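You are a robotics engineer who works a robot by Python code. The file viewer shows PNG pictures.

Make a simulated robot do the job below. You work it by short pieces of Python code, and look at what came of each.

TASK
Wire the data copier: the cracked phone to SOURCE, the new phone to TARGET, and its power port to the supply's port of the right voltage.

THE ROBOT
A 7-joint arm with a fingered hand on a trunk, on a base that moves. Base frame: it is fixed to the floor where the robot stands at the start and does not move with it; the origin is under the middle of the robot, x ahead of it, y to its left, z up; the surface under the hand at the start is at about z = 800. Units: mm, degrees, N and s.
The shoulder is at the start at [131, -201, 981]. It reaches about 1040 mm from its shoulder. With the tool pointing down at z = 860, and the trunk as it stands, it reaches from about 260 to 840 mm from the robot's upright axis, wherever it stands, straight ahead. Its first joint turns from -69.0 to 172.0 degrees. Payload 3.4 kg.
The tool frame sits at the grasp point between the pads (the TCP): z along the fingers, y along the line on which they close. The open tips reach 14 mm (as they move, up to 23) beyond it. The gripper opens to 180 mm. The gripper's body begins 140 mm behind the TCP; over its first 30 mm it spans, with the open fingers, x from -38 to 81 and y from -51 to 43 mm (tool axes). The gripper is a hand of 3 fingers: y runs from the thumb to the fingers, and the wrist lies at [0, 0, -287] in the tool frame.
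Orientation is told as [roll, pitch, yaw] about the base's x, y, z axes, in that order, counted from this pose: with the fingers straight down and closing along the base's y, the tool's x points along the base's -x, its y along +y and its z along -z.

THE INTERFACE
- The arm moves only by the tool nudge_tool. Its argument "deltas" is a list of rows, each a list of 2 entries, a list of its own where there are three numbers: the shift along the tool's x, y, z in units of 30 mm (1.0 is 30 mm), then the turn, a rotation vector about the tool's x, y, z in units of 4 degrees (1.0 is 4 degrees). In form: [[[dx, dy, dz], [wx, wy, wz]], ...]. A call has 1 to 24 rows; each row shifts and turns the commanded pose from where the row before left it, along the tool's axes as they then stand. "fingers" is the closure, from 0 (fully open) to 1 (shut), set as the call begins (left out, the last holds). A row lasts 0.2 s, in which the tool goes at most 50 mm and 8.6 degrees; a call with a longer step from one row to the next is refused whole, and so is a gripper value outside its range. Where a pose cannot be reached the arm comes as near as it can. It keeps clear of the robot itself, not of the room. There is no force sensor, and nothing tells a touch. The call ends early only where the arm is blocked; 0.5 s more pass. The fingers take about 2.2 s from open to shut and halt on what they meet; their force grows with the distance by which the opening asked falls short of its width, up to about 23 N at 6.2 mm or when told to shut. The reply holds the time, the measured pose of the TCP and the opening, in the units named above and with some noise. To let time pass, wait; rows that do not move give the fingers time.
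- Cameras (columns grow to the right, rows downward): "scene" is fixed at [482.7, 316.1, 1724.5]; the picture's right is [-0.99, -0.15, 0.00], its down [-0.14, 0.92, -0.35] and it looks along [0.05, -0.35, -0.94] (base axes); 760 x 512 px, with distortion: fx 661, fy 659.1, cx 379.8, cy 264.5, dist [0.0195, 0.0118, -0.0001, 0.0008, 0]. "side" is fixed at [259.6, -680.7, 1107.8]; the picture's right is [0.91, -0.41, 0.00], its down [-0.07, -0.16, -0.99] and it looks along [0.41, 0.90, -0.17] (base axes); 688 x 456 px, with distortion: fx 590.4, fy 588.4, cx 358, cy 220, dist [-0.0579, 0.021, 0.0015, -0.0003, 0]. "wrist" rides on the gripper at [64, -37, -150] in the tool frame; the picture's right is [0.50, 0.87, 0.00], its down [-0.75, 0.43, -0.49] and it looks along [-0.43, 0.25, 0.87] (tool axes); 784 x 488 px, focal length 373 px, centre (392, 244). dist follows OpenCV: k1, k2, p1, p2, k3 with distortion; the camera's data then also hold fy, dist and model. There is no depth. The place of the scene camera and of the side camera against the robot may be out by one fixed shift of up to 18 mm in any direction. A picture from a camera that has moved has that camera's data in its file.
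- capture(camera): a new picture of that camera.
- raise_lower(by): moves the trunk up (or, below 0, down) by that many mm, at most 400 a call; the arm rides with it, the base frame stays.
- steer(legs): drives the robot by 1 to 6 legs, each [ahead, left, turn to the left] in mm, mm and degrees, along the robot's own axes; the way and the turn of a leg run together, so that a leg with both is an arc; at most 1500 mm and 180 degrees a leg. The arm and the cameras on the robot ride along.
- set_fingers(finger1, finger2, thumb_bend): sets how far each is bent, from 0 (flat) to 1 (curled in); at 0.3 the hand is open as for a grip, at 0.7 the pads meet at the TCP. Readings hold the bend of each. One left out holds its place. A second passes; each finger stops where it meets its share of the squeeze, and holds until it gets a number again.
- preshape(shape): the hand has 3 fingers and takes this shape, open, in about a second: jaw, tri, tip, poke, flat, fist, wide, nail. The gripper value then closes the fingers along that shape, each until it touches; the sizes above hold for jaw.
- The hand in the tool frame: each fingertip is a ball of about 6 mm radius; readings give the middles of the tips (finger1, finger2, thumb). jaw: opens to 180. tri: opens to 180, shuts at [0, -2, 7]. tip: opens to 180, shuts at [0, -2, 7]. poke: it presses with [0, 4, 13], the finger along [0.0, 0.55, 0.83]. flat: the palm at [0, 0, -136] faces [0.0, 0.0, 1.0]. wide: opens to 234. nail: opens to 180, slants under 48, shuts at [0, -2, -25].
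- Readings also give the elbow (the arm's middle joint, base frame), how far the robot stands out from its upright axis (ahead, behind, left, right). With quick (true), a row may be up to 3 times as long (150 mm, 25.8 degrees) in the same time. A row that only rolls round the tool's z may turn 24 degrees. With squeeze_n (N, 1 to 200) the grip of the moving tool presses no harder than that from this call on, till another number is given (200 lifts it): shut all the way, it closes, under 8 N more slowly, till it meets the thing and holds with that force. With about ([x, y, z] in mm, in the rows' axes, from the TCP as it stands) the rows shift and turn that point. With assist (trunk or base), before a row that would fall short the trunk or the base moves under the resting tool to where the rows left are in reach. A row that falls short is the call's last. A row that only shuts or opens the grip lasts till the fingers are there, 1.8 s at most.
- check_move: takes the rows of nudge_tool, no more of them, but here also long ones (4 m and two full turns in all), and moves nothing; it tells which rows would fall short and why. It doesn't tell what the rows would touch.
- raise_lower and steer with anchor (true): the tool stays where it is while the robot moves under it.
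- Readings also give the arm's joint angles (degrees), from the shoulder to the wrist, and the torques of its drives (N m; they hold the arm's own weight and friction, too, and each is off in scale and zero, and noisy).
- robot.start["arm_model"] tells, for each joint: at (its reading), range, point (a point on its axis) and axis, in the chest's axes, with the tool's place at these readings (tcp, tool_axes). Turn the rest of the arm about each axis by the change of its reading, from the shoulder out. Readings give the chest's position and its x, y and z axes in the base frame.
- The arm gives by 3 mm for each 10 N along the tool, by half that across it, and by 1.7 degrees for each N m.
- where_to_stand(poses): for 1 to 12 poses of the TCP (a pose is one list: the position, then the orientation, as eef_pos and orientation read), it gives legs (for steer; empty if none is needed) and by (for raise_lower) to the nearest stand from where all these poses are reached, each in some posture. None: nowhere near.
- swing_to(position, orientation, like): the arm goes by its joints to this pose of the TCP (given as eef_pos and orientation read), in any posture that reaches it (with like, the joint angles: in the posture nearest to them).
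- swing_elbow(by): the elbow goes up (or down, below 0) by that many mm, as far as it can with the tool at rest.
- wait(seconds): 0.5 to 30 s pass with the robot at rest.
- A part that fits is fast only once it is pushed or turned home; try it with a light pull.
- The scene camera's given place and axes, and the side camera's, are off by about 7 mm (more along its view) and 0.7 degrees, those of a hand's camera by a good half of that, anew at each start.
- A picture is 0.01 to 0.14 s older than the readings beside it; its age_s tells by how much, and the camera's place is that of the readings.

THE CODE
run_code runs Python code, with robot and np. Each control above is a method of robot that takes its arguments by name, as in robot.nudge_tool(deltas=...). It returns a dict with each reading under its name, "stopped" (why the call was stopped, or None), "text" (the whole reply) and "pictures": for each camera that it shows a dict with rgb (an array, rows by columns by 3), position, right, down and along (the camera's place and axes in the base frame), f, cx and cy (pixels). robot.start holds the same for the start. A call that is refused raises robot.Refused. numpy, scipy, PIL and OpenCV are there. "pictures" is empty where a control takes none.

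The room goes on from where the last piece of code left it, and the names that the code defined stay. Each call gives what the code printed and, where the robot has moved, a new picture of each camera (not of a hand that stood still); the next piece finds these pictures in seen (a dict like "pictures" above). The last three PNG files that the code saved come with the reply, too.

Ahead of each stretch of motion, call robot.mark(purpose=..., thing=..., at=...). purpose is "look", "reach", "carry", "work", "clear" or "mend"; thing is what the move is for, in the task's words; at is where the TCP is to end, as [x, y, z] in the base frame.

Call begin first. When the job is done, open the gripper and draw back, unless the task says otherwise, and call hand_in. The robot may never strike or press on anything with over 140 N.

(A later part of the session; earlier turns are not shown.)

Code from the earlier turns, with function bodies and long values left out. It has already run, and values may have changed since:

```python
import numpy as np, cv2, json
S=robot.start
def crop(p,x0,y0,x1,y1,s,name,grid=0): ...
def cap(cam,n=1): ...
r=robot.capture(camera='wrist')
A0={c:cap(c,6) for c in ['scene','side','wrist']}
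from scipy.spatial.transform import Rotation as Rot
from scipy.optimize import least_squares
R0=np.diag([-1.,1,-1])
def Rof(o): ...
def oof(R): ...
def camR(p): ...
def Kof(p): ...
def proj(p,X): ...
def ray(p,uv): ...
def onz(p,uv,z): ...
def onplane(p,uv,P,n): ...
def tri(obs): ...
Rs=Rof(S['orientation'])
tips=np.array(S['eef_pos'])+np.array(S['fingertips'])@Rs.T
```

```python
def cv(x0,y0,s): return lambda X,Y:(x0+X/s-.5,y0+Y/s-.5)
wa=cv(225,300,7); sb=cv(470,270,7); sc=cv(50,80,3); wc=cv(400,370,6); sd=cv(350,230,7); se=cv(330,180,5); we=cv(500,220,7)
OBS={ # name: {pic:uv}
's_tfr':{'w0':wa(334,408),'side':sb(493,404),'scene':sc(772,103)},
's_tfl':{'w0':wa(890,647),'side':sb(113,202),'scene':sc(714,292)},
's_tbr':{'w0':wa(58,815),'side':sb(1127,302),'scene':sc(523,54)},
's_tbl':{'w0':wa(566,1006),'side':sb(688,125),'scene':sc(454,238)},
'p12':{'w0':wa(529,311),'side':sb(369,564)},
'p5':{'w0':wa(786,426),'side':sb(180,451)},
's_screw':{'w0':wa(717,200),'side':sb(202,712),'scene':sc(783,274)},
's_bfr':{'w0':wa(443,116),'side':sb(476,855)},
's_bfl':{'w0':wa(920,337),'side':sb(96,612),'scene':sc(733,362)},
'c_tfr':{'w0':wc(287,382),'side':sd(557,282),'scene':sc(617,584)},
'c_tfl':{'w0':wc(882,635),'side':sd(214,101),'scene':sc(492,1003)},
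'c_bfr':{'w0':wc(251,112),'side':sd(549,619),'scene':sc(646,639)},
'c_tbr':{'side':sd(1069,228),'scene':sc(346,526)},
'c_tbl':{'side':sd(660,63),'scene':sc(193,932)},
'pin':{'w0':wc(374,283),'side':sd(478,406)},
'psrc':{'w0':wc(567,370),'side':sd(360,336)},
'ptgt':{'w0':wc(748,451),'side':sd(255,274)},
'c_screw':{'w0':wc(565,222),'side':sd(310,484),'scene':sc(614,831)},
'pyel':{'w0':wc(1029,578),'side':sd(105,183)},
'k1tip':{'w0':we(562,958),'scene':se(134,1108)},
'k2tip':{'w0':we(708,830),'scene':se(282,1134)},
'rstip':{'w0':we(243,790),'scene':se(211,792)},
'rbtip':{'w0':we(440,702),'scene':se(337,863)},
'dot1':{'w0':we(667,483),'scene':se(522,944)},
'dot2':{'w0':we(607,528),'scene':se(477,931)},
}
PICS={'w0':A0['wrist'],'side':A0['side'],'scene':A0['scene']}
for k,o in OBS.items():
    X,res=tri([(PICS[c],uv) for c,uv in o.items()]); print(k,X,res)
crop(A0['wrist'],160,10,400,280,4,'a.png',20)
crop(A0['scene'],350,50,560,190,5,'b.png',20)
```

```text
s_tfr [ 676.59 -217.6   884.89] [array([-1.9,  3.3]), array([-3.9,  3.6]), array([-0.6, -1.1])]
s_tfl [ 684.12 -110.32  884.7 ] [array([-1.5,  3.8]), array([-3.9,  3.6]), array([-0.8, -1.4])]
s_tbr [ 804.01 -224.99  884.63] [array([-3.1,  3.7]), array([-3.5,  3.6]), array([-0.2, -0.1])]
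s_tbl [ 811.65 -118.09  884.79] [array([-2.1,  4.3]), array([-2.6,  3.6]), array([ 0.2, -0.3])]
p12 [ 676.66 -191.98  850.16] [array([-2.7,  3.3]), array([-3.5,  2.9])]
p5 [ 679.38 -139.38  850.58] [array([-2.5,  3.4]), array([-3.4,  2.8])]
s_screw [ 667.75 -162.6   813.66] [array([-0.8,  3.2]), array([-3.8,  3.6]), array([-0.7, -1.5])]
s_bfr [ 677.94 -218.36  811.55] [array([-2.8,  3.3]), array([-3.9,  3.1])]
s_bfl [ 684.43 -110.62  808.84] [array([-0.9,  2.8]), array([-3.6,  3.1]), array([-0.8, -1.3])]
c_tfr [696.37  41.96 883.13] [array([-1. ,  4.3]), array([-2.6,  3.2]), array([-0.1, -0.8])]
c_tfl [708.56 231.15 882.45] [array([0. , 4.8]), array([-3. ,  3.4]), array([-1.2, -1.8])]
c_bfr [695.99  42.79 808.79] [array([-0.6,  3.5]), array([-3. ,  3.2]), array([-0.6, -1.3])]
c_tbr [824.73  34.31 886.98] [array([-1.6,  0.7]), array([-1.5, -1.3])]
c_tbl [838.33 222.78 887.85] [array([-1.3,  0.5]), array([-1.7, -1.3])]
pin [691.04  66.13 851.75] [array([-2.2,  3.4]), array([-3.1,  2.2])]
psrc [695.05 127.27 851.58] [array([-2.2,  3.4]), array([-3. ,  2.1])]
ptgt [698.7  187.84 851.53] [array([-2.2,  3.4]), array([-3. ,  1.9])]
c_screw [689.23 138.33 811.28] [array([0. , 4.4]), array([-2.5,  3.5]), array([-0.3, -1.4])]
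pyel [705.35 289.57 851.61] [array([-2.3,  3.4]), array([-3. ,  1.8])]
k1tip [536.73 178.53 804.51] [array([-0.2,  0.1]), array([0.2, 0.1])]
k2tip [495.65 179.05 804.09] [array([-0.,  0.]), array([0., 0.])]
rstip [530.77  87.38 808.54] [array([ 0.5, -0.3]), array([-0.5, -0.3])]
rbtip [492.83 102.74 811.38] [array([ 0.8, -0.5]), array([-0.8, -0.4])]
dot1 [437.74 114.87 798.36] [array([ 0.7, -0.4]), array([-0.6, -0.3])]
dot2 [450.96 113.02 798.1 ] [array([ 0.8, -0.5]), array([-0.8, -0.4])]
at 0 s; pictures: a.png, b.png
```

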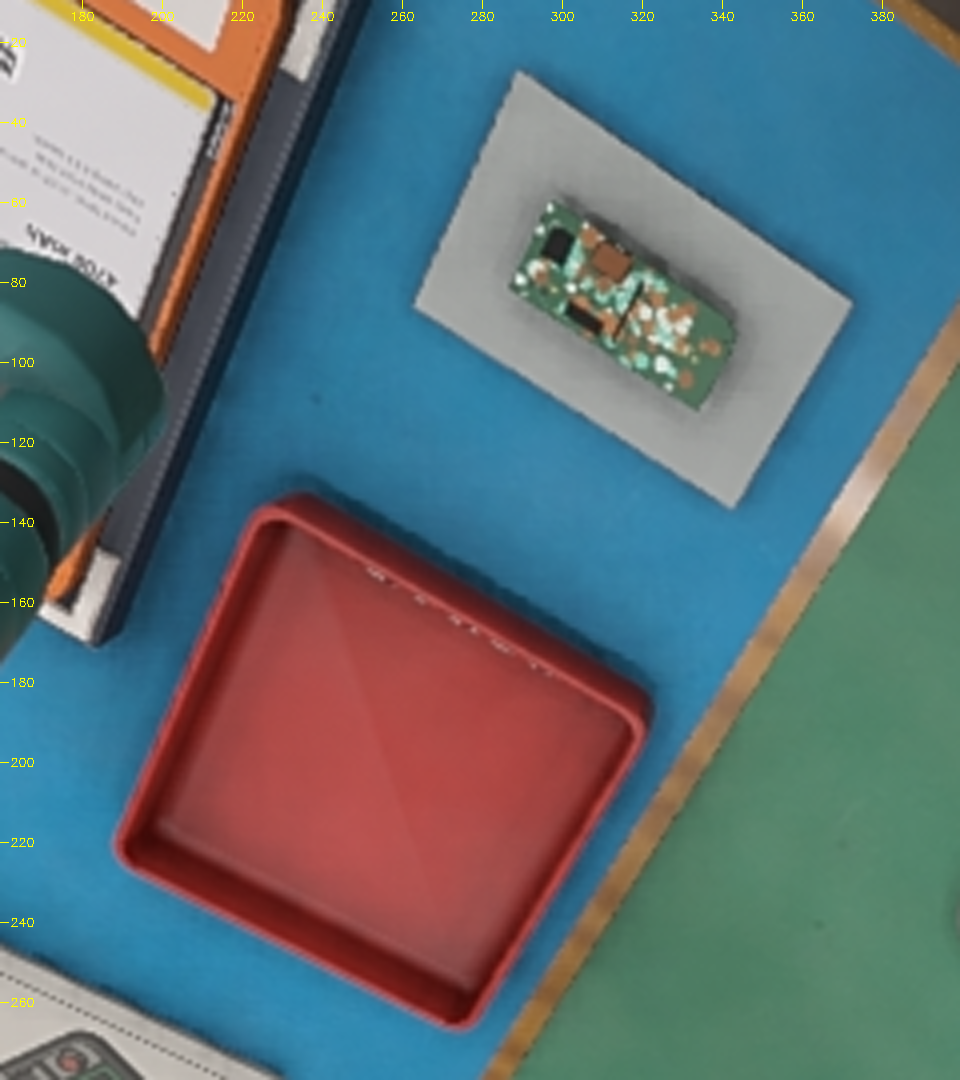

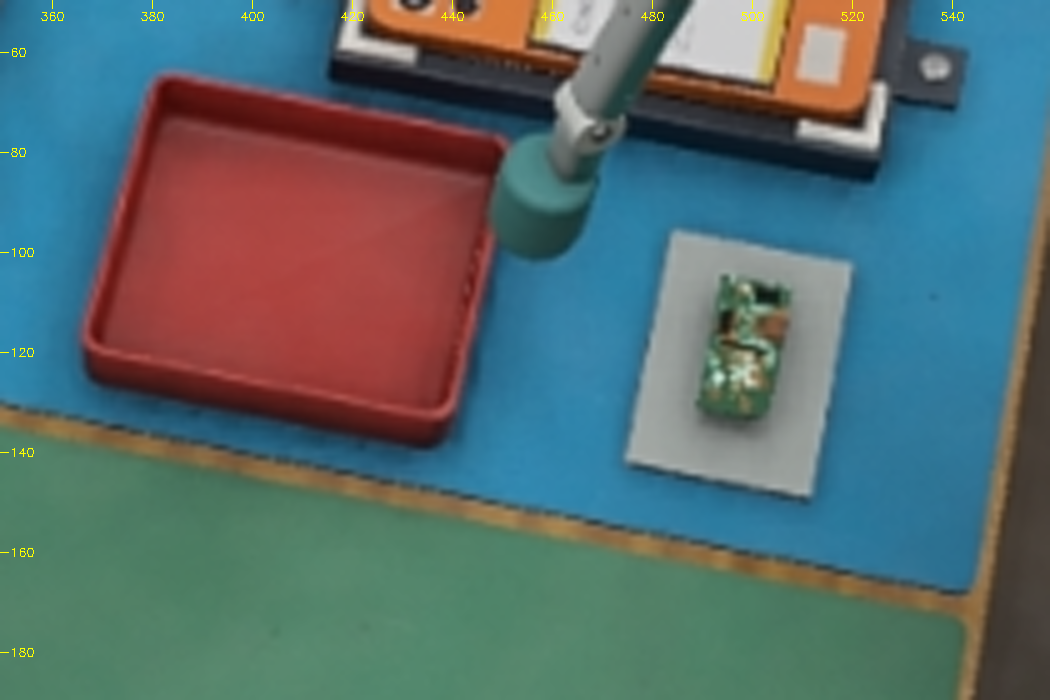

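```python
wf=cv(160,10,4); sf=cv(350,50,5); sg=cv(180,290,6); sh=cv(120,0,4); si=cv(420,0,5)
OBS.update({'padA':{'w0':wf(517,69),'scene':sf(852,264)},'padB':{'w0':wf(854,303),'scene':sf(812,497)},
'padC':{'w0':wf(734,509),'scene':sf(625,462)},'padD':{'w0':wf(413,304),'scene':sf(672,229)},'dot3':{'w0':wf(817,925),'scene':sf(274,631)},
'k1c':{'w0':we(488,922),'scene':se(149,1031),'side':sg(737,107)},'k2c':{'w0':we(636,795),'scene':se(295,1056),'side':sg(586,125)},
'wbc':{'w0':we(915,213),'scene':se(765,928),'side':sg(132,256)},'wsc':{'w0':we(832,402),'scene':se(628,972),'side':sg(272,215)}})
SIG={'k1c':1.,'k2c':1.,'wbc':1.,'wsc':1.,'k1tip':.8,'k2tip':.8,'rstip':1.5,'rbtip':1.5,'s_bfl':.8,'s_bfr':.8,'c_bfr':.8}
LEVEL=[['dot1','dot2','dot3','s_bfr','s_bfl','c_bfr'],['padA','padB','padC','padD'],['s_tfr','s_tfl','s_tbr','s_tbl'],['c_tfr','c_tfl','c_tbr','c_tbl'],['p12','p5'],['pin','psrc','ptgt'],['s_screw','c_screw']]
# known points seen by fixed cameras: (cam, X, uv, sigma)
KNOWN=[('side',tips[0],sh(140,765),2.),('side',tips[1],sh(875,730),2.),('side',tips[2],sh(728,838),2.),
       ('scene',tips[0],si(912,585),2.5),('scene',tips[1],si(198,472),2.5),('scene',tips[2],si(598,43),2.),
       ('w0',tips[1],(392.5,363.),1.5)]
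def corr(p,d,shift=None):
    q=dict(p); M=camR(p); M2=Rot.from_rotvec(np.radians(d[3:6])).as_matrix().T@M
    q['position']=p['position']+M.T@d[:3]+(0 if shift is None else shift); q['right'],q['down'],q['along']=M2; return q
CAL={'scene':np.zeros(6),'side':np.zeros(6),'wrist':np.zeros(6),'shift':np.zeros(3)}
PTS={}; PN={}
def fix(p,cam):
    return corr(p,CAL[cam],None if cam=='wrist' else CAL['shift'])
def bundle(verbose=True,pos_s=.3,ang_s=.05):
    names=[k for k in OBS if len(OBS[k])>=2]; wn=[k for k in PICS if k.startswith('w')]
    X0=np.array([PTS[k] if k in PTS else tri([(fix(PICS[c],'wrist' if c[0]=='w' else c),uv) for c,uv in OBS[k].items()])[0] for k in names])
    x0=np.r_[CAL['scene'],CAL['side'],CAL['wrist'],CAL['shift'],np.zeros(6*len(wn)),X0.ravel()]
    idx={k:i for i,k in enumerate(names)}
    per={c:[(idx[k],OBS[k][c],SIG.get(k,.35)) for k in names if c in OBS[k]] for c in PICS}
    def cams(x):
        C={'scene':corr(PICS['scene'],x[0:6],x[18:21]),'side':corr(PICS['side'],x[6:12],x[18:21])}
        for i,k in enumerate(wn): C[k]=corr(corr(PICS[k],x[21+6*i:27+6*i]),x[12:18])
        return C
    def f(x):
        C=cams(x); X=x[21+6*len(wn):].reshape(-1,3); r=[]
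        for c,l in per.items():
            if l: r.append(((proj(C[c],X[[a[0] for a in l]])-np.array([a[1] for a in l]))/np.array([a[2] for a in l])[:,None]).ravel())
        for c,P,uv,s in KNOWN: r.append((proj(C[c],P)[0]-uv)/s)
        for g in LEVEL:
            z=X[[idx[k] for k in g if k in idx],2]; r.append((z-z.mean())/.3)
        r+= [x[0:6]/[5,5,8,.5,.5,.5],x[6:12]/[5,5,8,.5,.5,.5],x[12:18]/[2.5,2.5,4,.3,.3,.3],x[18:21]/10,(x[21:21+6*len(wn)].reshape(-1,6)/([pos_s]*3+[ang_s]*3)).ravel()]
        return np.concatenate(r)
    s=least_squares(f,x0,loss='soft_l1',f_scale=2.)
    x=s.x; CAL.update(scene=x[0:6],side=x[6:12],wrist=x[12:18],shift=x[18:21]); C=cams(x)
    X=x[21+6*len(wn):].reshape(-1,3)
    for k in names: PTS[k]=X[idx[k]]
    cov=np.sqrt(np.diag(np.linalg.pinv(s.jac.T@s.jac)))
    print('cost',s.cost,len(s.fun),CAL,'wrist sd',cov[12:18])
    for i,k in enumerate(wn): PN[k]=x[21+6*i:27+6*i]
    if verbose:
        sd_=cov[21+6*len(wn):].reshape(-1,3)
        for k in names: print(k,PTS[k],sd_[idx[k]],{c:np.round(proj(C[c],PTS[k])[0]-uv,1).tolist() for c,uv in OBS[k].items()})
        for c,P,uv,s_ in KNOWN: print(c,proj(C[c],P)[0]-uv)
    return C
C=bundle()
```

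```text
cost 26.49661842702821 230 {'scene': array([-3.44,  1.26,  3.28,  0.22,  0.29, -0.9 ]), 'side': array([-1.21,  1.01, -5.47, -0.12, -0.52, -0.01]), 'wrist': array([ 0.65,  0.26,  1.47,  0.02, -0.15, -0.02]), 'shift': array([  4.55,  -1.04, -10.15])} wrist sd [1.01 1.02 1.55 0.15 0.15 0.19]
s_tfr [ 681.32 -216.46  875.04] [2.24 1.39 1.76] {'w0': [0.0, -0.0], 'side': [0.2, -0.2], 'scene': [0.2, 0.1]}
s_tfl [ 687.52 -108.51  875.23] [2.33 1.58 1.76] {'w0': [-0.4, -0.2], 'side': [-0.5, 0.0], 'scene': [-0.4, 0.1]}
s_tbr [ 809.08 -223.09  874.99] [3.11 1.73 1.81] {'w0': [-0.0, 0.0], 'side': [-0.1, -0.2], 'scene': [-0.0, -0.1]}
s_tbl [ 815.22 -115.61  875.28] [3.18 1.86 1.81] {'w0': [0.2, 0.0], 'side': [0.3, 0.2], 'scene': [0.1, 0.1]}
p12 [ 681.55 -189.38  838.5 ] [2.3  1.44 1.96] {'w0': [-0.0, 0.0], 'side': [-0.0, 0.0]}
p5 [ 684.49 -135.52  838.51] [2.35 1.56 1.97] {'w0': [-0.0, 0.0], 'side': [-0.0, 0.0]}
s_screw [ 671.31 -161.82  803.38] [2.26 1.45 2.2 ] {'w0': [0.1, 0.0], 'side': [-0.0, 0.2], 'scene': [-0.1, -0.1]}
s_bfr [ 683.25 -216.14  798.99] [2.6  1.67 2.24] {'w0': [-0.1, 0.5], 'side': [-0.2, 0.5]}
s_bfl [ 687.26 -109.6   798.96] [2.54 1.77 2.24] {'w0': [-0.2, -0.6], 'side': [-0.1, -0.4], 'scene': [-0.3, 0.0]}
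c_tfr [697.32  43.56 874.81] [2.57 2.27 1.89] {'w0': [-0.5, -0.0], 'side': [0.2, -0.4], 'scene': [0.3, 0.6]}
c_tfl [706.53 231.3  874.82] [2.97 3.38 1.92] {'w0': [0.3, -0.1], 'side': [-0.7, 0.2], 'scene': [-0.7, -0.5]}
c_bfr [696.89  43.99 799.05] [2.76 2.44 2.24] {'w0': [-0.3, -0.7], 'side': [-0.1, 0.3], 'scene': [-0.4, 0.4]}
c_tbr [824.45  36.46 874.77] [3.38 2.43 1.93] {'side': [0.1, -0.2], 'scene': [0.1, 0.1]}
c_tbl [835.36 224.11 874.94] [3.75 3.43 1.95] {'side': [0.2, 0.2], 'scene': [0.1, 0.1]}
pin [696.96  75.71 838.17] [2.82 2.7  2.17] {'w0': [0.1, 0.0], 'side': [0.1, 0.1]}
psrc [700.65 138.01 838.12] [2.97 3.12 2.18] {'w0': [0.0, -0.0], 'side': [0.0, -0.0]}
ptgt [704.08 199.84 838.09] [3.12 3.57 2.19] {'w0': [-0.0, -0.0], 'side': [-0.0, -0.1]}
c_screw [688.43 138.63 803.22] [2.72 2.81 2.24] {'w0': [0.2, 0.3], 'side': [0.1, 0.1], 'scene': [0.1, -0.1]}
pyel [711.3  305.27 837.24] [3.73 5.   2.62] {'w0': [-0.0, 0.0], 'side': [-0.0, 0.0]}
k1tip [536.96 175.95 804.7 ] [2.21 3.04 2.64] {'w0': [-0.3, 0.2], 'scene': [0.3, 0.2]}
k2tip [496.2  176.02 804.62] [2.07 3.03 2.62] {'w0': [-0.2, 0.2], 'scene': [0.3, 0.1]}
rstip [531.9   85.99 807.96] [2.43 2.89 3.51] {'w0': [0.1, -0.1], 'scene': [-0.1, -0.1]}
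rbtip [494.1  100.76 811.23] [2.29 2.95 3.44] {'w0': [0.2, -0.2], 'scene': [-0.3, -0.2]}
dot1 [439.22 112.06 798.99] [1.65 2.5  2.23] {'w0': [-0.1, 0.0], 'scene': [0.1, 0.1]}
dot2 [452.35 110.27 798.91] [1.67 2.49 2.23] {'w0': [0.2, 0.0], 'scene': [-0.1, -0.2]}
padA [ 362.59 -344.3   802.34] [1.26 1.49 2.7 ] {'w0': [0.0, 0.0], 'scene': [0.0, -0.1]}
padB [ 367.43 -254.82  802.45] [1.17 1.13 2.67] {'w0': [0.0, -0.2], 'scene': [-0.4, 0.1]}
padC [ 426.52 -258.03  802.35] [1.23 1.13 2.66] {'w0': [0.1, -0.0], 'scene': [-0.0, -0.1]}
padD [ 421.4  -347.47  802.34] [1.31 1.5  2.69] {'w0': [-0.0, 0.1], 'scene': [0.2, 0.0]}
dot3 [ 526.68 -181.15  798.9 ] [1.52 1.17 2.24] {'w0': [0.1, 0.1], 'scene': [0.0, -0.2]}
k1c [536.67 154.89 804.79] [2.18 2.99 2.52] {'w0': [-0.5, -0.1], 'scene': [0.2, 0.3], 'side': [-0.0, -0.4]}
k2c [496.07 155.08 805.53] [2.04 2.98 2.5 ] {'w0': [-0.7, -0.1], 'scene': [0.3, 0.4], 'side': [-0.1, -0.5]}
wbc [373.59  98.41 807.97] [1.67 2.64 2.39] {'w0': [-0.2, -0.2], 'scene': [0.4, 0.3], 'side': [0.4, -0.2]}
wsc [409.09 116.85 806.63] [1.75 2.75 2.43] {'w0': [-0.3, -0.1], 'scene': [0.5, 0.4], 'side': [0.4, -0.4]}
side [-1.13  1.68]
side [0.71 0.49]
side [1.37 0.55]
scene [-2.4  -3.67]
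scene [ 2.17 -0.74]
scene [1.65 0.71]
w0 [0.9  0.77]
at 0 s; pictures: none, as the robot has not moved
```

```python
sc_=C['scene']
def sp(X,Y,z): return onz(sc_,se(X,Y),z)
for n,z,pts in [('k1',806,[(162,958),(154,988),(143,1073),(134,1108)]),('k2',806,[(308,985),(301,1013),(289,1098),(282,1134)]),
  ('rs',808,[(277,682),(258,712),(222,768),(211,792)]),('rb',810,[(405,742),(388,768),(348,835),(337,863)]),
  ('ws',810,[(610,905),(620,937),(638,1008),(646,1037)]),('wb',812,[(745,860),(755,890),(777,966),(789,1000)])]:
    Q=np.array([sp(*a,z) for a in pts]); d=Q[-1]-Q[1]
    print(n,Q[:,:2].tolist().__repr__()[:0],Q[1],Q[2],np.linalg.norm(np.diff(Q,axis=0),axis=1),np.degrees(np.arctan2(d[1],d[0])))
def L(pts): 
    Q=np.array([sp(*a,802) for a in pts]); return np.linalg.norm(np.diff(Q,axis=0),axis=1).sum()
print('black',L([(154,988),(195,890),(207,720),(235,520),(290,345),(330,297),(380,285),(430,305),(443,380),(415,510),(345,720),(325,880),(318,960),(301,1013)]))
print('red',L([(258,712),(340,610),(430,480),(520,320),(620,205),(700,163),(760,175),(783,225),(740,320),(640,430),(540,550),(450,690),(388,768)]))
print('white',L([(620,937),(600,780),(545,560),(475,410),(410,270),(392,160),(420,105),(465,90),(530,125),(590,260),(650,440),(720,650),(747,800),(755,890)]))
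print('teal port',onz(C['side'],sd(711,544),838))
for a in [(697,402),(655,545),(385,335),(330,470)]: print('teal',onz(sc_,sc(*a),846))
for a in [(482,1090),(420,1280),(128,1005),(55,1192)]: print('yel',onz(sc_,sc(*a),846))
A1={c:cap(c,16) for c in ['scene','side','wrist']}
crop(A1['wrist'],600,232,660,292,16,'a.png',10)
crop(A1['side'],188,312,240,348,20,'b.png',10)
crop(A1['scene'],440,345,500,395,18,'c.png',10)
```

```text
k1  [537.76 142.84 806.  ] [536.58 166.27 806.  ] [ 8.6  23.46  9.75] 90.80354650307982
k2  [496.82 142.81 806.  ] [496.29 166.23 806.  ] [ 7.98 23.43  9.88] 90.40880700967541
rs  [522.61  60.88 808.  ] [529.87  78.72 808.  ] [10.38 19.26  7.6 ] 70.1222196430744
rb  [483.89  71.33 810.  ] [491.93  92.25 810.  ] [ 9.01 22.42  8.56] 71.48817218610014
ws  [413.59 107.92 810.  ] [406.24 126.58 810.  ] [ 9.26 20.06  8.14] 111.83418653110505
wb  [378.66  88.97 812.  ] [370.33 109.03 812.  ] [ 8.77 21.72  9.75] 113.58499100782154
black 467.1466642598976
red 468.21722238135595
white 551.367212018798
teal port [692.2  -25.45 838.  ]
teal [689.1  -63.93 846.  ]
teal [692.22  11.49 846.  ]
teal [845.55 -72.96 846.  ]
teal [851.46   0.53 846.  ]
yel [707.78 264.63 846.  ]
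yel [713.06 341.47 846.  ]
yel [864.77 255.21 846.  ]
yel [869.49 332.72 846.  ]
at 0 s; pictures: a.png, b.png, c.png
```

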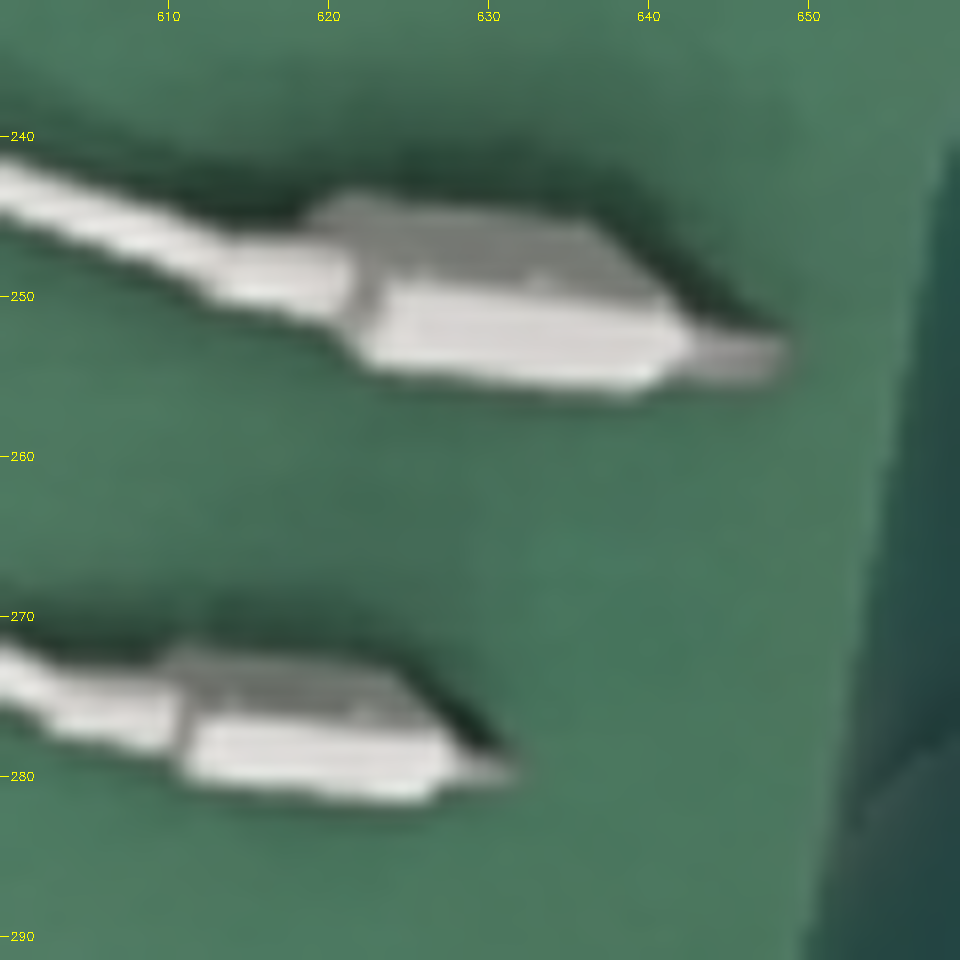

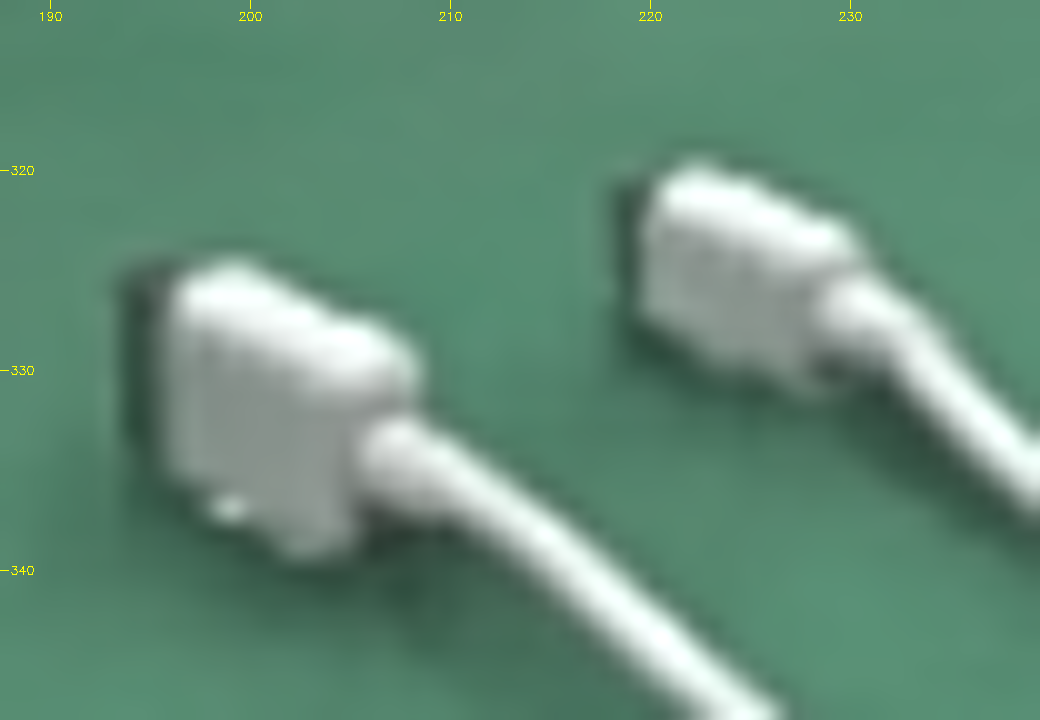

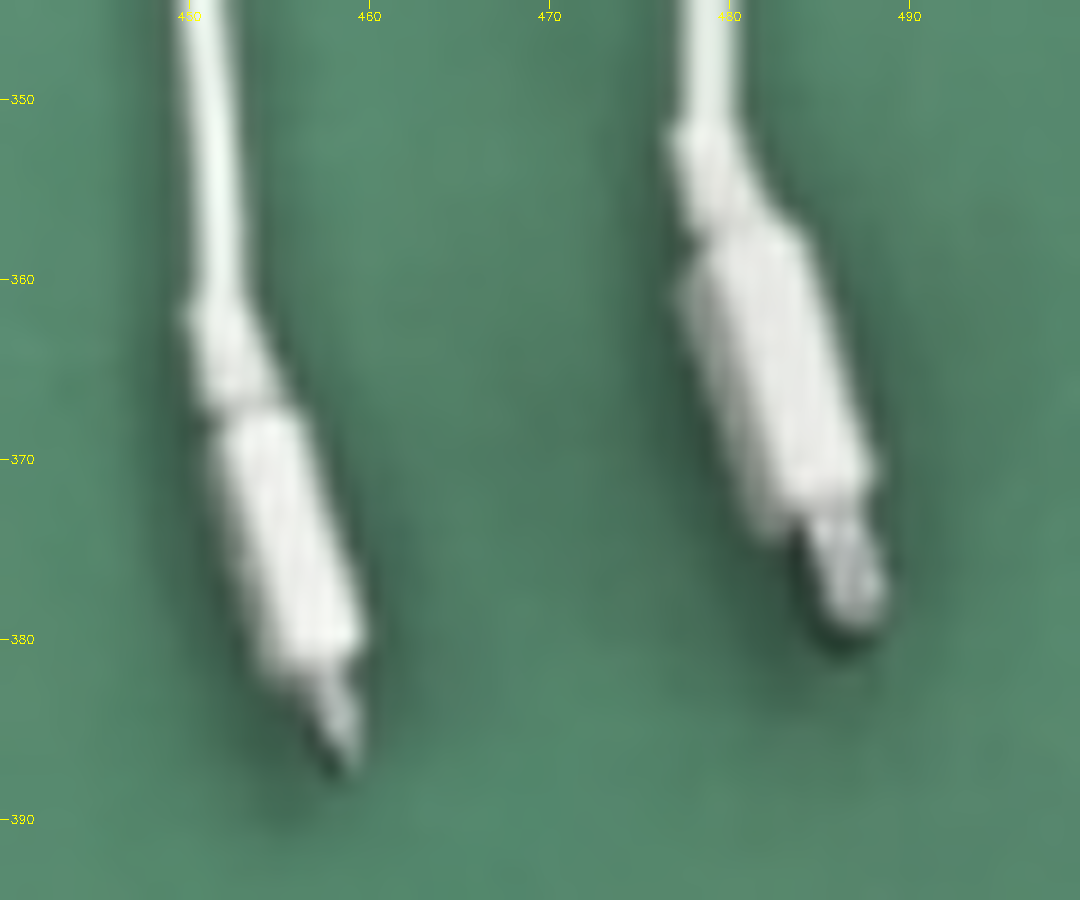

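```python
from scipy.spatial.transform import Slerp
U=np.array([-np.cos(np.radians(30)),.5,0]); Zt=np.array([0,0,1.]); Lt=np.array([.5,np.cos(np.radians(30)),0])
LEAN=35.
def Gt(lean=None):
    p=np.radians(LEAN if lean is None else lean)
    a=U*np.cos(p)+Zt*np.sin(p); up=-(Zt*np.cos(p)-U*np.sin(p)); left=np.cross(up,a)
    return np.c_[a,left,up]      # plug frame (forward,left,up) in tool axes
def Rw(yaw,pitch=0,roll=0): return Rot.from_euler('ZYX',[yaw,pitch,roll],degrees=True).as_matrix()
def Rtool(yaw,pitch=0,roll=0,lean=None): return Rw(yaw,pitch,roll)@Gt(lean).T
def pinch_pt(w): 
    r=(w+12)/3**.5; return -.5*r*U+Zt*(7+9*(1-((51-r)/45)**2))
def pose_at(P,yaw,pt,**k):
    R=Rtool(yaw,**k); return np.array(P,float)-R@pt,R
ST={'last':S}
def cur(): r=ST['last']; return np.array(r['eef_pos'],float),Rof(r['orientation'])
def rows_from(p0,R0_,poses):
    rows=[];p,R=p0,R0_
    for q,Q in poses:
        rows.append([(R.T@(q-p)/30).tolist(),(np.degrees(Rot.from_matrix(R.T@Q).as_rotvec())/4).tolist()]); p,R=q,Q
    return rows
from scipy.interpolate import CubicSpline,PchipInterpolator
from scipy.spatial.transform import RotationSpline
def path(p0,R0_,wps,v=36,w=7.,nmin=2):
    P=np.array([p0]+[a for a,b in wps]); Rs_=Rot.from_matrix([R0_]+[b for a,b in wps])
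    seg=[max(np.linalg.norm(P[i+1]-P[i])/v,np.degrees((Rs_[i].inv()*Rs_[i+1]).magnitude())/w,1e-3) for i in range(len(wps))]
    t=np.r_[0,np.cumsum(seg)]; T=t[-1]
    fp=PchipInterpolator(t,P); fr=Slerp(t,Rs_)
    n=max(nmin,int(np.ceil(T))+ (2 if T>2 else 1))
    sp_=np.ones(n)
    if n>=5: sp_[0]=sp_[-1]=.35; sp_[1]=sp_[-2]=.75
    elif n>=3: sp_[0]=sp_[-1]=.55
    ts=np.clip(np.cumsum(sp_)/sp_.sum()*T,0,T)
    return [(fp(x),fr(x).as_matrix()) for x in ts]
def brief(r):
    print({k:r.get(k) for k in ['stopped','clock','eef_pos','orientation','bend','fingertips','joint angles','joint torques','elbow']})
def chk(wps,start=None):
    p,R=start or cur(); r=robot.check_move(deltas=rows_from(p,R,wps)); print(r['text']); return r
print(Gt())
g1=pose_at([537.3,153,806.5],91.5,pinch_pt(11))
pre=(g1[0]+np.array([0,-70,70]),g1[1])
print(g1[0],oof(g1[1]))
ins=pose_at([668,-189,838],-3,pinch_pt(11))
chk([pre,g1,(g1[0]+[0,0,60],g1[1]),(ins[0]+[-60,0,20],ins[1]),ins])
allp=[g1,ins,pose_at([684,76,838],-3,pinch_pt(11)),pose_at([698,305,838],-3,pinch_pt(11)),pose_at([374,98,806],113,pinch_pt(16)),pose_at([526,70,806],70,pinch_pt(12))]
print(robot.where_to_stand(poses=[list(map(float,np.r_[a,oof(b)])) for a,b in allp])['text'])
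```

```text
[[-0.71  0.5  -0.5 ]
 [ 0.41  0.87  0.29]
 [ 0.57  0.   -0.82]]
[537.3  152.89 818.23] [ 19.3  -29.78  56.32]
would fall short: row 4 (row 4: joint 6, 7 at its end (1 is at the shoulder); short by 32.0 mm and 9.0 degrees; another posture of the arm reaches the last pose; with assist the robot looks for a place from which the rows are in reach)
fingertips at the last pose, as now bent (base frame): [[636.0, -104.0, 819.0], [749.0, -193.0, 901.0], [627.0, -270.0, 818.0]]
legs: [[0.0, 75.0, 0.0]]
by: 0.0
at 0 s; pictures: scene, wrist, side
```

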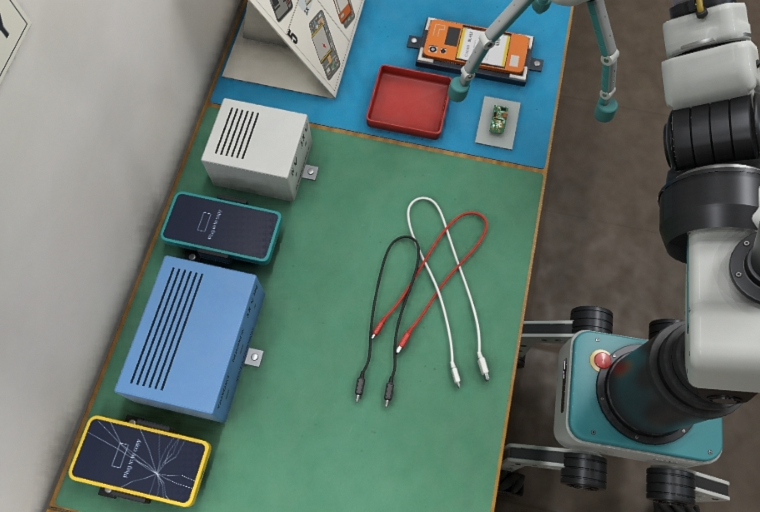

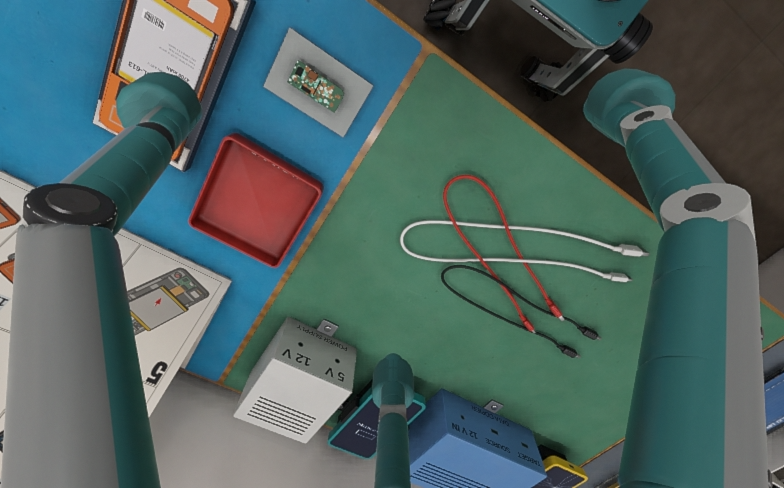

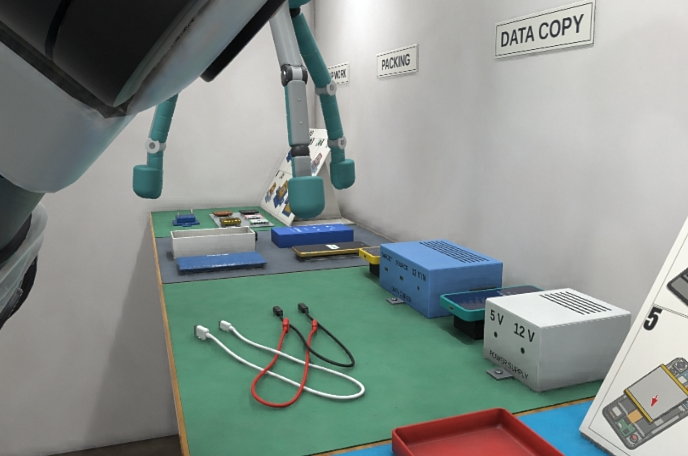

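```python
AM=S['arm_model']; q0=np.array(AM['at']); RNG=np.array(AM['range']); JP=np.array(AM['point']); JA=np.array(AM['axis']); JA/=np.linalg.norm(JA,axis=1)[:,None]
TA=np.array(AM['tool_axes']).T; u_,s_,v_=np.linalg.svd(TA); TA=u_@v_
def chest(r): 
    M=np.array(r['chest axes']).T; u,s,v=np.linalg.svd(M); return np.array(r['chest position'],float),u@v
def fk(q,ch):
    c,M=ch; R=np.eye(3); t=np.zeros(3); pts=[];axs=[]
    for i in range(7):
        pts.append(c+M@(R@JP[i]+t)); axs.append(M@R@JA[i])
        Ri=Rot.from_rotvec(JA[i]*np.radians(q[i]-q0[i])).as_matrix()
        t=t+R@(JP[i]-Ri@JP[i]); R=R@Ri
    return c+M@(R@np.array(AM['tcp'])+t),M@R@TA,np.array(pts),np.array(axs)
CH=chest(S); p,R,pts,axs=fk(q0,CH); print(p,oof(R)); print(pts)
def ik(P,Rr,ch,qi,it=60):
    q=np.array(qi,float)
    for _ in range(it):
        p,R,pts,axs=fk(q,ch); e=np.r_[(P-p)/300,Rot.from_matrix(Rr@R.T).as_rotvec()]
        if np.linalg.norm(e)<2e-4: return q,True
        J=np.r_[np.cross(axs,p-pts).T/300,axs.T]
        dq=J.T@np.linalg.solve(J@J.T+1e-3*np.eye(6),e); m=np.abs(dq).max()
        q=q+np.degrees(dq)*min(1,.4/m)
    return q,False
def wrapq(q):
    q=q.copy(); m=RNG.mean(1); return (q-m+180)%360-180+m
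def marg(q): return np.min(np.minimum(q-RNG[:,0],RNG[:,1]-q))
def family(P,Rr,ch,n=60,seed=0):
    rs=np.random.RandomState(seed); out=[]
    for _ in range(n):
        q,ok=ik(P,Rr,ch,rs.uniform(RNG[:,0],RNG[:,1]))
        q=wrapq(q)
        if ok and marg(q)>0: out.append(q)
    return sorted(out,key=lambda q:fk(q,ch)[2][3][2])
for nm,ps in [('g1',g1),('ins12',ins),('pin',allp[2])]:
    print(nm)
    for q in family(*ps,CH,80): print(np.round(q),round(marg(q)),np.round(fk(q,CH)[2][3]))
```

```text
[ 378.4  -219.89 1047.98] [-0.23 -0.19 -0.  ]
[[ 130.35 -126.87  981.69]
 [ 130.37 -201.77  981.65]
 [ 164.79 -300.31 1030.95]
 [ 264.06 -513.65 1165.86]
 [ 329.64 -442.78 1233.8 ]
 [ 377.51 -218.76 1335.22]
 [ 377.58 -219.   1280.19]]
g1
[  77.    9.  -41.  125.   75. -107.  -59.] 8 [ 456. -242.  779.]
[  79.    9.  -37.  104. -107.  105.  100.] 10 [ 465. -245.  794.]
[  79.    9.  -37.  104. -107.  104.  100.] 11 [ 465. -245.  794.]
[  80.   11.  -39.  104. -105.  102.  101.] 13 [ 468. -254.  802.]
[  81.   14.  -45.  125.   78. -100.  -58.] 15 [ 466. -272.  803.]
[ 84.  17. -49. 125.  81. -96. -57.] 19 [ 471. -291.  824.]
[ 85.  18. -50. 125.  81. -94. -57.] 19 [ 473. -298.  832.]
[ 86.  17. -48. 103. -99.  93. 103.] 22 [ 478. -290.  839.]
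[ 89.  19. -51. 103. -96.  90. 103.] 25 [ 481. -303.  856.]
[ 92.  21. -55. 103. -94.  87. 104.] 28 [ 483. -314.  872.]
[ 93.  21. -56. 103. -93.  86. 104.] 29 [ 484. -316.  876.]
[ 96.  23. -60. 103. -90.  82. 104.] 33 [ 485. -327.  896.]
[ 96.  25. -62. 125.  87. -80. -55.] 19 [ 481. -341.  899.]
[100.  25. -66. 103. -87.  77. 104.] 38 [ 486. -338.  920.]
[106.  29. -72. 125.  91. -71. -55.] 19 [ 481. -361.  952.]
[106.  29. -72. 125.  92. -70. -55.] 19 [ 481. -362.  957.]
[108.  30. -75. 125.  93. -68. -55.] 19 [ 480. -365.  968.]
[ 132.   29. -107.  105.  -59.   47.   93.] 38 [ 464. -359. 1095.]
[ 154.   21. -120.  123.  130.  -27.  -75.] 16 [ 414. -315. 1218.]
[ 158.   18. -141.  113.  -10.   25.   54.] 6 [ 409. -298. 1230.]
[ 160.   16. -144.  115.   -1.   24.   47.] 3 [ 401. -287. 1244.]
[ 161.   16. -125.  121.  148.  -23.  -90.] 9 [ 394. -281. 1253.]
[ 161.   16. -125.  120.  149.  -23.  -90.] 9 [ 393. -280. 1254.]
[ 161.   15. -126.  120.  150.  -23.  -91.] 9 [ 392. -278. 1255.]
[ 163.   13. -147.  116.    9.   23.   38.] 0 [ 392. -273. 1257.]
ins12
[  84.   42.  -31.  119. -127.  114.  168.] 1 [ 405. -449.  869.]
[  85.   43.  -32.  119. -126.  113.  169.] 2 [ 404. -452.  874.]
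[  88.   45.  -36.  119. -124.  111.  171.] 1 [ 400. -462.  890.]
[  91.   50.  -53.  137.   59. -108.   14.] 7 [ 388. -478.  903.]
[  94.   51.  -57.  137.   60. -105.   15.] 7 [ 384. -486.  919.]
[-59. 122.  93. 138.  66. -89.  22.] 6 [ 358. -512. 1018.]
[-55. 122.  88. 138.  67. -87.  23.] 6 [ 354. -513. 1033.]
[ 142.   57. -110.  138.   69.  -78.   26.] 6 [ 338. -510. 1087.]
[-36. 123.  67. 138.  70. -76.  27.] 6 [ 336. -508. 1096.]
[ 152.   55. -122.  138.   70.  -71.   28.] 6 [ 327. -502. 1124.]
[-27. 125.  57. 138.  71. -71.  28.] 6 [ 327. -501. 1127.]
[-16. 130.  45. 138.  72. -62.  31.] 6 [ 312. -483. 1174.]
[-15. 131.  43. 138.  72. -61.  31.] 6 [ 310. -479. 1182.]
[-14. 131.  42. 138.  72. -60.  31.] 6 [ 309. -477. 1184.]
[ -12.  136.   41.  117.  -91.   55. -171.] 1 [ 312. -454. 1211.]
[ -10.  138.   38.  117.  -90.   53. -171.] 1 [ 309. -446. 1222.]
[ -2. 143.  26. 138.  73. -45.  37.] 4 [ 286. -424. 1257.]
[ -1. 145.  24. 138.  73. -42.  37.] 2 [ 283. -413. 1267.]
pin
[ 108.   12.  -64.   98. -128.  110. -166.] 5 [ 513. -254.  969.]
[121.  17. -88. 118.  66. -98.  42.] 17 [ 503. -281. 1044.]
[ 124.   15.  -83.   97. -112.   95. -158.] 14 [ 501. -272. 1064.]
[ 138.   16. -104.  118.   75.  -82.   47.] 26 [ 474. -277. 1140.]
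[ 141.   15. -107.  118.   76.  -79.   48.] 26 [ 467. -273. 1156.]
[ 156.    7. -122.   96.  -83.   60. -153.] 14 [ 420. -223. 1237.]
[ 157.    9. -122.  118.   85.  -61.   51.] 13 [ 416. -234. 1239.]
at 0 s; pictures: none, as the robot has not moved
```

```python
POSES={'k1':g1,'k2':pose_at([496.6,153,806],90.5,pinch_pt(11)),'rs':pose_at([526,70,806],70,pinch_pt(12)),'rb':pose_at([488,82,806],71,pinch_pt(16)),
'ws':pose_at([410,117,806],112,pinch_pt(12)),'wb':pose_at([374,99,806],113,pinch_pt(16))}
for n,(x,y) in dict(p12=(681,-189),teal=(692,-25),pin=(697,76),src=(700,138),tgt=(704,200),yel=(711,305)).items():
    POSES[n]=pose_at([x-13,y,838],-3,pinch_pt(12))
def selfmotion(P,Rr,ch,qi):
    q,ok=ik(P,Rr,ch,qi)
    if not ok: return []
    out=[q]
    for sg_ in (1,-1):
        qq=q.copy(); prev=None
        for _ in range(30):
            p,R,pts,axs=fk(qq,ch); J=np.r_[np.cross(axs,p-pts).T/300,axs.T]; n=np.linalg.svd(J)[2][-1]
            n=n*(np.sign(n@prev) if prev is not None else sg_*np.sign(n[0])); prev=n
            qq,ok=ik(P,Rr,ch,qq+7*n)
            if not ok: break
            out.append(qq)
    return out
for dy in (0,100,170,240):
    ch=(CH[0]+[0,dy,0],CH[1]); print('dy',dy)
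    for n,ps in POSES.items():
        qs=[q for q in selfmotion(*ps,ch,[120,25,-90,120,85,-75,-50 if n in 'k1k2rsrbwswb' else 35]) if fk(q,ch)[2][3][2]>1000]
        if not qs: print(n,'none'); continue
        q=max(qs,key=marg); print(' ',n,np.round(q),round(marg(q)),np.round(fk(q,ch)[2][3]))
```

```text
dy 0
  k1 [ 147.   25. -114.  124.  118.  -33.  -67.] 20 [ 432. -339. 1180.]
  k2 [ 156.   23. -119.  132.  117.  -24.  -60.] 12 [ 406. -326. 1222.]
  rs [115.  44. -83. 142.  81. -64. -28.] 2 [ 427. -448. 1003.]
  rb [ 172.   25. -142.  147.   71.  -11.   -5.] -3 [ 330. -346. 1279.]
  ws [ 160.   25. -118.  134.  147.  -30. -101.] 10 [ 384. -339. 1238.]
  wb [ 166.   25. -120.  140.  154.  -27. -106.] 4 [ 356. -341. 1263.]
  p12 [116.  58. -82. 138.  66. -91.  21.] 6 [ 362. -510. 1003.]
  teal [119.  32. -86. 128.  65. -98.  37.] 16 [ 471. -377. 1026.]
  pin [131.  17. -98. 118.  72. -88.  45.] 26 [ 488. -282. 1103.]
  src [ 135.    7. -101.  110.   75.  -84.   47.] 30 [ 487. -218. 1128.]
  tgt [128.  -2. -94.  99.  71. -91.  44.] 21 [ 500. -159. 1083.]
  yel [127. -18. -94.  77.  72. -89.  39.] 5 [ 473.  -50. 1073.]
dy 100
  k1 [ 155.   37. -122.  129.  130.  -34.  -84.] 15 [ 378. -311. 1191.]
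  k2 [ 163.   35. -128.  137.  131.  -27.  -80.] 7 [ 354. -303. 1224.]
  rs [ 170.   48. -139.  145.  105.  -28.  -50.] -1 [ 295. -375. 1199.]
  rb [ 175.   46. -142.  151.  101.  -24.  -43.] -7 [ 282. -365. 1220.]
  ws [ 165.   41. -126.  140.  149.  -38. -111.] 4 [ 332. -332. 1217.]
  wb [ 170.   43. -128.  145.  151.  -38. -112.] -1 [ 304. -347. 1225.]
  p12 [119.  72. -85. 136.  68. -83.   8.] 8 [ 277. -458. 1003.]
  teal [118.  47. -84. 134.  65. -94.  28.] 10 [ 413. -363. 1013.]
  pin [119.  31. -86. 127.  65. -98.  36.] 17 [ 472. -275. 1025.]
  src [127.  23. -94. 121.  69. -91.  42.] 23 [ 486. -220. 1076.]
  tgt [ 135.   13. -101.  114.   74.  -84.   46.] 30 [ 485. -155. 1126.]
  yel [127.  -2. -94.  97.  71. -91.  43.] 21 [ 500.  -53. 1081.]
dy 170
  k1 [ 155.   49. -122.  131.  129.  -43.  -90.] 13 [ 343. -304. 1154.]
  k2 [ 163.   49. -130.  138.  130.  -37.  -87.] 6 [ 317. -304. 1182.]
  rs [ 170.   65. -138.  144.  110.  -42.  -63.] 0 [ 248. -370. 1125.]
  rb [ 176.   65. -141.  150.  109.  -40.  -59.] -6 [ 233. -372. 1133.]
  ws [ 166.   55. -129.  141.  144.  -50. -113.] 3 [ 288. -332. 1166.]
  wb [ 173.   59. -133.  147.  145.  -51. -114.] -3 [ 254. -351. 1161.]
  p12 [123.  80. -88. 133.  71. -78.  -2.] 11 [ 225. -406. 1000.]
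  teal [116.  58. -82. 136.  65. -91.  19.] 8 [ 361. -341. 1002.]
  pin [118.  42. -84. 132.  65. -95.  30.] 12 [ 435. -267. 1016.]
  src [119.  33. -86. 127.  64. -97.  35.] 17 [ 469. -212. 1024.]
  tgt [127.  24. -94. 122.  68. -91.  41.] 22 [ 484. -157. 1074.]
  yel [ 135.    7. -101.  108.   75.  -84.   46.] 30 [ 488.  -50. 1125.]
dy 240
  k1 [ 153.   61. -121.  130.  129.  -53.  -96.] 14 [ 301. -284. 1110.]
  k2 [ 163.   62. -129.  138.  129.  -49.  -93.] 6 [ 271. -292. 1125.]
  rs [ 165.   80. -129.  141.  113.  -58.  -74.] 3 [ 201. -337. 1041.]
  rb [ 171.   83. -133.  147.  113.  -59.  -70.] -3 [ 183. -341. 1028.]
  ws [ 166.   70. -128.  141.  139.  -64. -116.] 3 [ 237. -314. 1097.]
  wb [ 169.   78. -128.  145.  139.  -70. -113.] -1 [ 203. -333. 1058.]
  p12 [ 142.   86. -108.  128.   74.  -74.  -13.] 16 [ 184. -344. 1001.]
  teal [119.  68. -85. 135.  67. -84.  11.] 9 [ 302. -307. 1006.]
  pin [116.  53. -83. 134.  65. -92.  23.] 10 [ 387. -249. 1006.]
  src [118.  43. -84. 132.  64. -95.  29.] 12 [ 430. -203. 1015.]
  tgt [118.  34. -85. 127.  64. -97.  34.] 17 [ 466. -149. 1022.]
  yel [131.  18. -98. 117.  71. -87.  43.] 27 [ 487.  -52. 1099.]
at 0 s; pictures: none, as the robot has not moved
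```

```python
for dx,dy in [(-80,40),(-80,100),(-130,60),(-130,120),(-170,100)]:
    ch=(CH[0]+[dx,dy,0],CH[1]); print('d',dx,dy)
    for n,ps in POSES.items():
        qs=[q for q in selfmotion(*ps,ch,[120,25,-90,120,85,-75,-50 if n in 'k1k2rsrbwswb' else 35]) if fk(q,ch)[2][3][2]>980]
        if not qs: print(n,'none'); continue
        q=max(qs,key=marg); print(' ',n,np.round(q),round(marg(q)),np.round(fk(q,ch)[2][3]))
```

```text
d -80 40
  k1 [ 135.   31. -104.  112.  119.  -47.  -79.] 32 [ 371. -333. 1112.]
  k2 [ 143.   31. -112.  120.  120.  -39.  -74.] 24 [ 351. -334. 1151.]
  rs [ 154.   39. -126.  130.  105.  -32.  -49.] 14 [ 297. -385. 1178.]
  rb [ 159.   37. -129.  136.  102.  -27.  -43.] 8 [ 284. -376. 1202.]
  ws [ 150.   33. -116.  124.  142.  -44. -107.] 20 [ 325. -346. 1181.]
  wb [ 155.   35. -118.  130.  145.  -41. -108.] 14 [ 301. -360. 1198.]
  p12 [110.  56. -76. 123.  63. -88.   8.] 21 [ 292. -463.  981.]
  teal [124.  35. -94. 117.  66. -86.  26.] 27 [ 377. -356. 1050.]
  pin [ 132.   20. -102.  108.   71.  -80.   34.] 35 [ 402. -264. 1103.]
  src [ 132.   11. -102.  101.   73.  -80.   36.] 34 [ 413. -204. 1107.]
  tgt [125.   2. -95.  91.  68. -87.  33.] 25 [ 427. -145. 1066.]
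  yel [125. -15. -95.  69.  70. -85.  29.] 8 [ 405.  -31. 1060.]
d -80 100
  k1 [ 140.   38. -109.  115.  125.  -48.  -87.] 29 [ 342. -313. 1122.]
  k2 [ 148.   38. -116.  123.  126.  -40.  -83.] 21 [ 320. -316. 1157.]
  rs [ 155.   48. -127.  131.  110.  -36.  -60.] 13 [ 264. -372. 1156.]
  rb [ 160.   47. -131.  137.  108.  -33.  -55.] 7 [ 251. -369. 1176.]
  ws [ 153.   41. -119.  126.  143.  -48. -112.] 17 [ 294. -334. 1170.]
  wb [ 158.   44. -122.  132.  145.  -47. -113.] 12 [ 268. -350. 1182.]
  p12 [113.  63. -80. 122.  66. -82.   2.] 22 [ 251. -432.  992.]
  teal [116.  42. -84. 120.  62. -90.  19.] 24 [ 355. -338. 1005.]
  pin [128.  29. -98. 113.  68. -83.  30.] 31 [ 390. -260. 1075.]
  src [ 132.   20. -102.  108.   71.  -80.   34.] 35 [ 403. -201. 1103.]
  tgt [ 132.   11. -102.  100.   73.  -80.   35.] 34 [ 414. -141. 1106.]
  yel [125.  -5. -95.  82.  69. -86.  31.] 18 [ 422.  -37. 1064.]
d -130 60
  k1 [128.  31. -97. 103. 118. -56. -85.] 41 [ 334. -315. 1071.]
  k2 [ 135.   33. -105.  112.  120.  -48.  -81.] 32 [ 315. -326. 1109.]
  rs [ 145.   42. -118.  121.  109.  -40.  -59.] 23 [ 263. -379. 1136.]
  rb [ 153.   40. -125.  127.  110.  -33.  -56.] 17 [ 248. -367. 1175.]
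  ws [ 140.   37. -107.  117.  135.  -55. -107.] 27 [ 293. -348. 1126.]
  wb [ 148.   39. -114.  123.  141.  -50. -111.] 21 [ 266. -358. 1159.]
  p12 [113.  54. -81. 113.  64. -83.   2.] 31 [ 253. -434.  992.]
  teal [126.  34. -98. 108.  67. -79.  20.] 36 [ 327. -332. 1061.]
  pin [ 130.   20. -102.  100.   71.  -77.   27.] 38 [ 356. -245. 1092.]
  src [ 130.   11. -102.   93.   72.  -77.   28.] 34 [ 367. -187. 1095.]
  tgt [124.   3. -95.  83.  67. -84.  26.] 26 [ 379. -128. 1057.]
  yel [123. -16. -95.  60.  69. -82.  21.] 7 [ 356.   -7. 1050.]
d -130 120
  k1 [128.  39. -97. 105. 120. -59. -91.] 39 [ 309. -297. 1068.]
  k2 [ 140.   40. -110.  114.  125.  -49.  -89.] 30 [ 285. -304. 1119.]
  rs [ 146.   50. -118.  122.  113.  -43.  -68.] 22 [ 232. -358. 1121.]
  rb [ 151.   50. -123.  128.  111.  -40.  -64.] 16 [ 218. -360. 1138.]
  ws [ 141.   45. -108.  118.  136.  -59. -112.] 26 [ 263. -331. 1115.]
  wb [ 150.   47. -117.  124.  141.  -55. -116.] 20 [ 234. -343. 1144.]
  p12 [113.  60. -80. 112.  66. -80.  -5.] 32 [ 222. -398.  990.]
  teal [122.  42. -92. 110.  65. -81.  14.] 34 [ 304. -314. 1035.]
  pin [ 130.   28. -102.  105.   69.  -77.   24.] 38 [ 339. -236. 1085.]
  src [ 130.   20. -102.   99.   71.  -77.   26.] 38 [ 357. -182. 1091.]
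  tgt [127.  11. -98.  92.  69. -81.  26.] 34 [ 372. -126. 1075.]
  yel [124.  -5. -95.  74.  68. -83.  24.] 18 [ 374.  -17. 1055.]
d -170 100
  k1 [121.  33. -88.  96. 116. -65. -92.] 48 [ 296. -285. 1035.]
  k2 [128.  37. -97. 105. 118. -57. -87.] 39 [ 277. -305. 1069.]
  rs [ 137.   46. -109.  114.  111.  -48.  -69.] 30 [ 226. -358. 1095.]
  rb [ 146.   45. -118.  120.  112.  -42.  -66.] 24 [ 211. -356. 1130.]
  ws [ 129.   42.  -95.  111.  129.  -66. -109.] 33 [ 257. -334. 1067.]
  wb [ 141.   44. -108.  117.  137.  -60. -114.] 27 [ 227. -346. 1116.]
  p12 [120.  54. -90. 104.  68. -75.  -4.] 40 [ 211. -393. 1017.]
  teal [ 129.   36. -102.  101.   69.  -73.   13.] 41 [ 280. -300. 1070.]
  pin [ 129.   23. -102.   95.   70.  -74.   19.] 41 [ 314. -221. 1081.]
  src [ 129.   14. -103.   88.   72.  -75.   21.] 37 [ 327. -166. 1085.]
  tgt [123.   6. -94.  79.  67. -81.  19.] 29 [ 340. -107. 1050.]
  yel [122. -13. -95.  56.  69. -79.  15.] 10 [ 323.   14. 1045.]
at 0 s; pictures: none, as the robot has not moved
```

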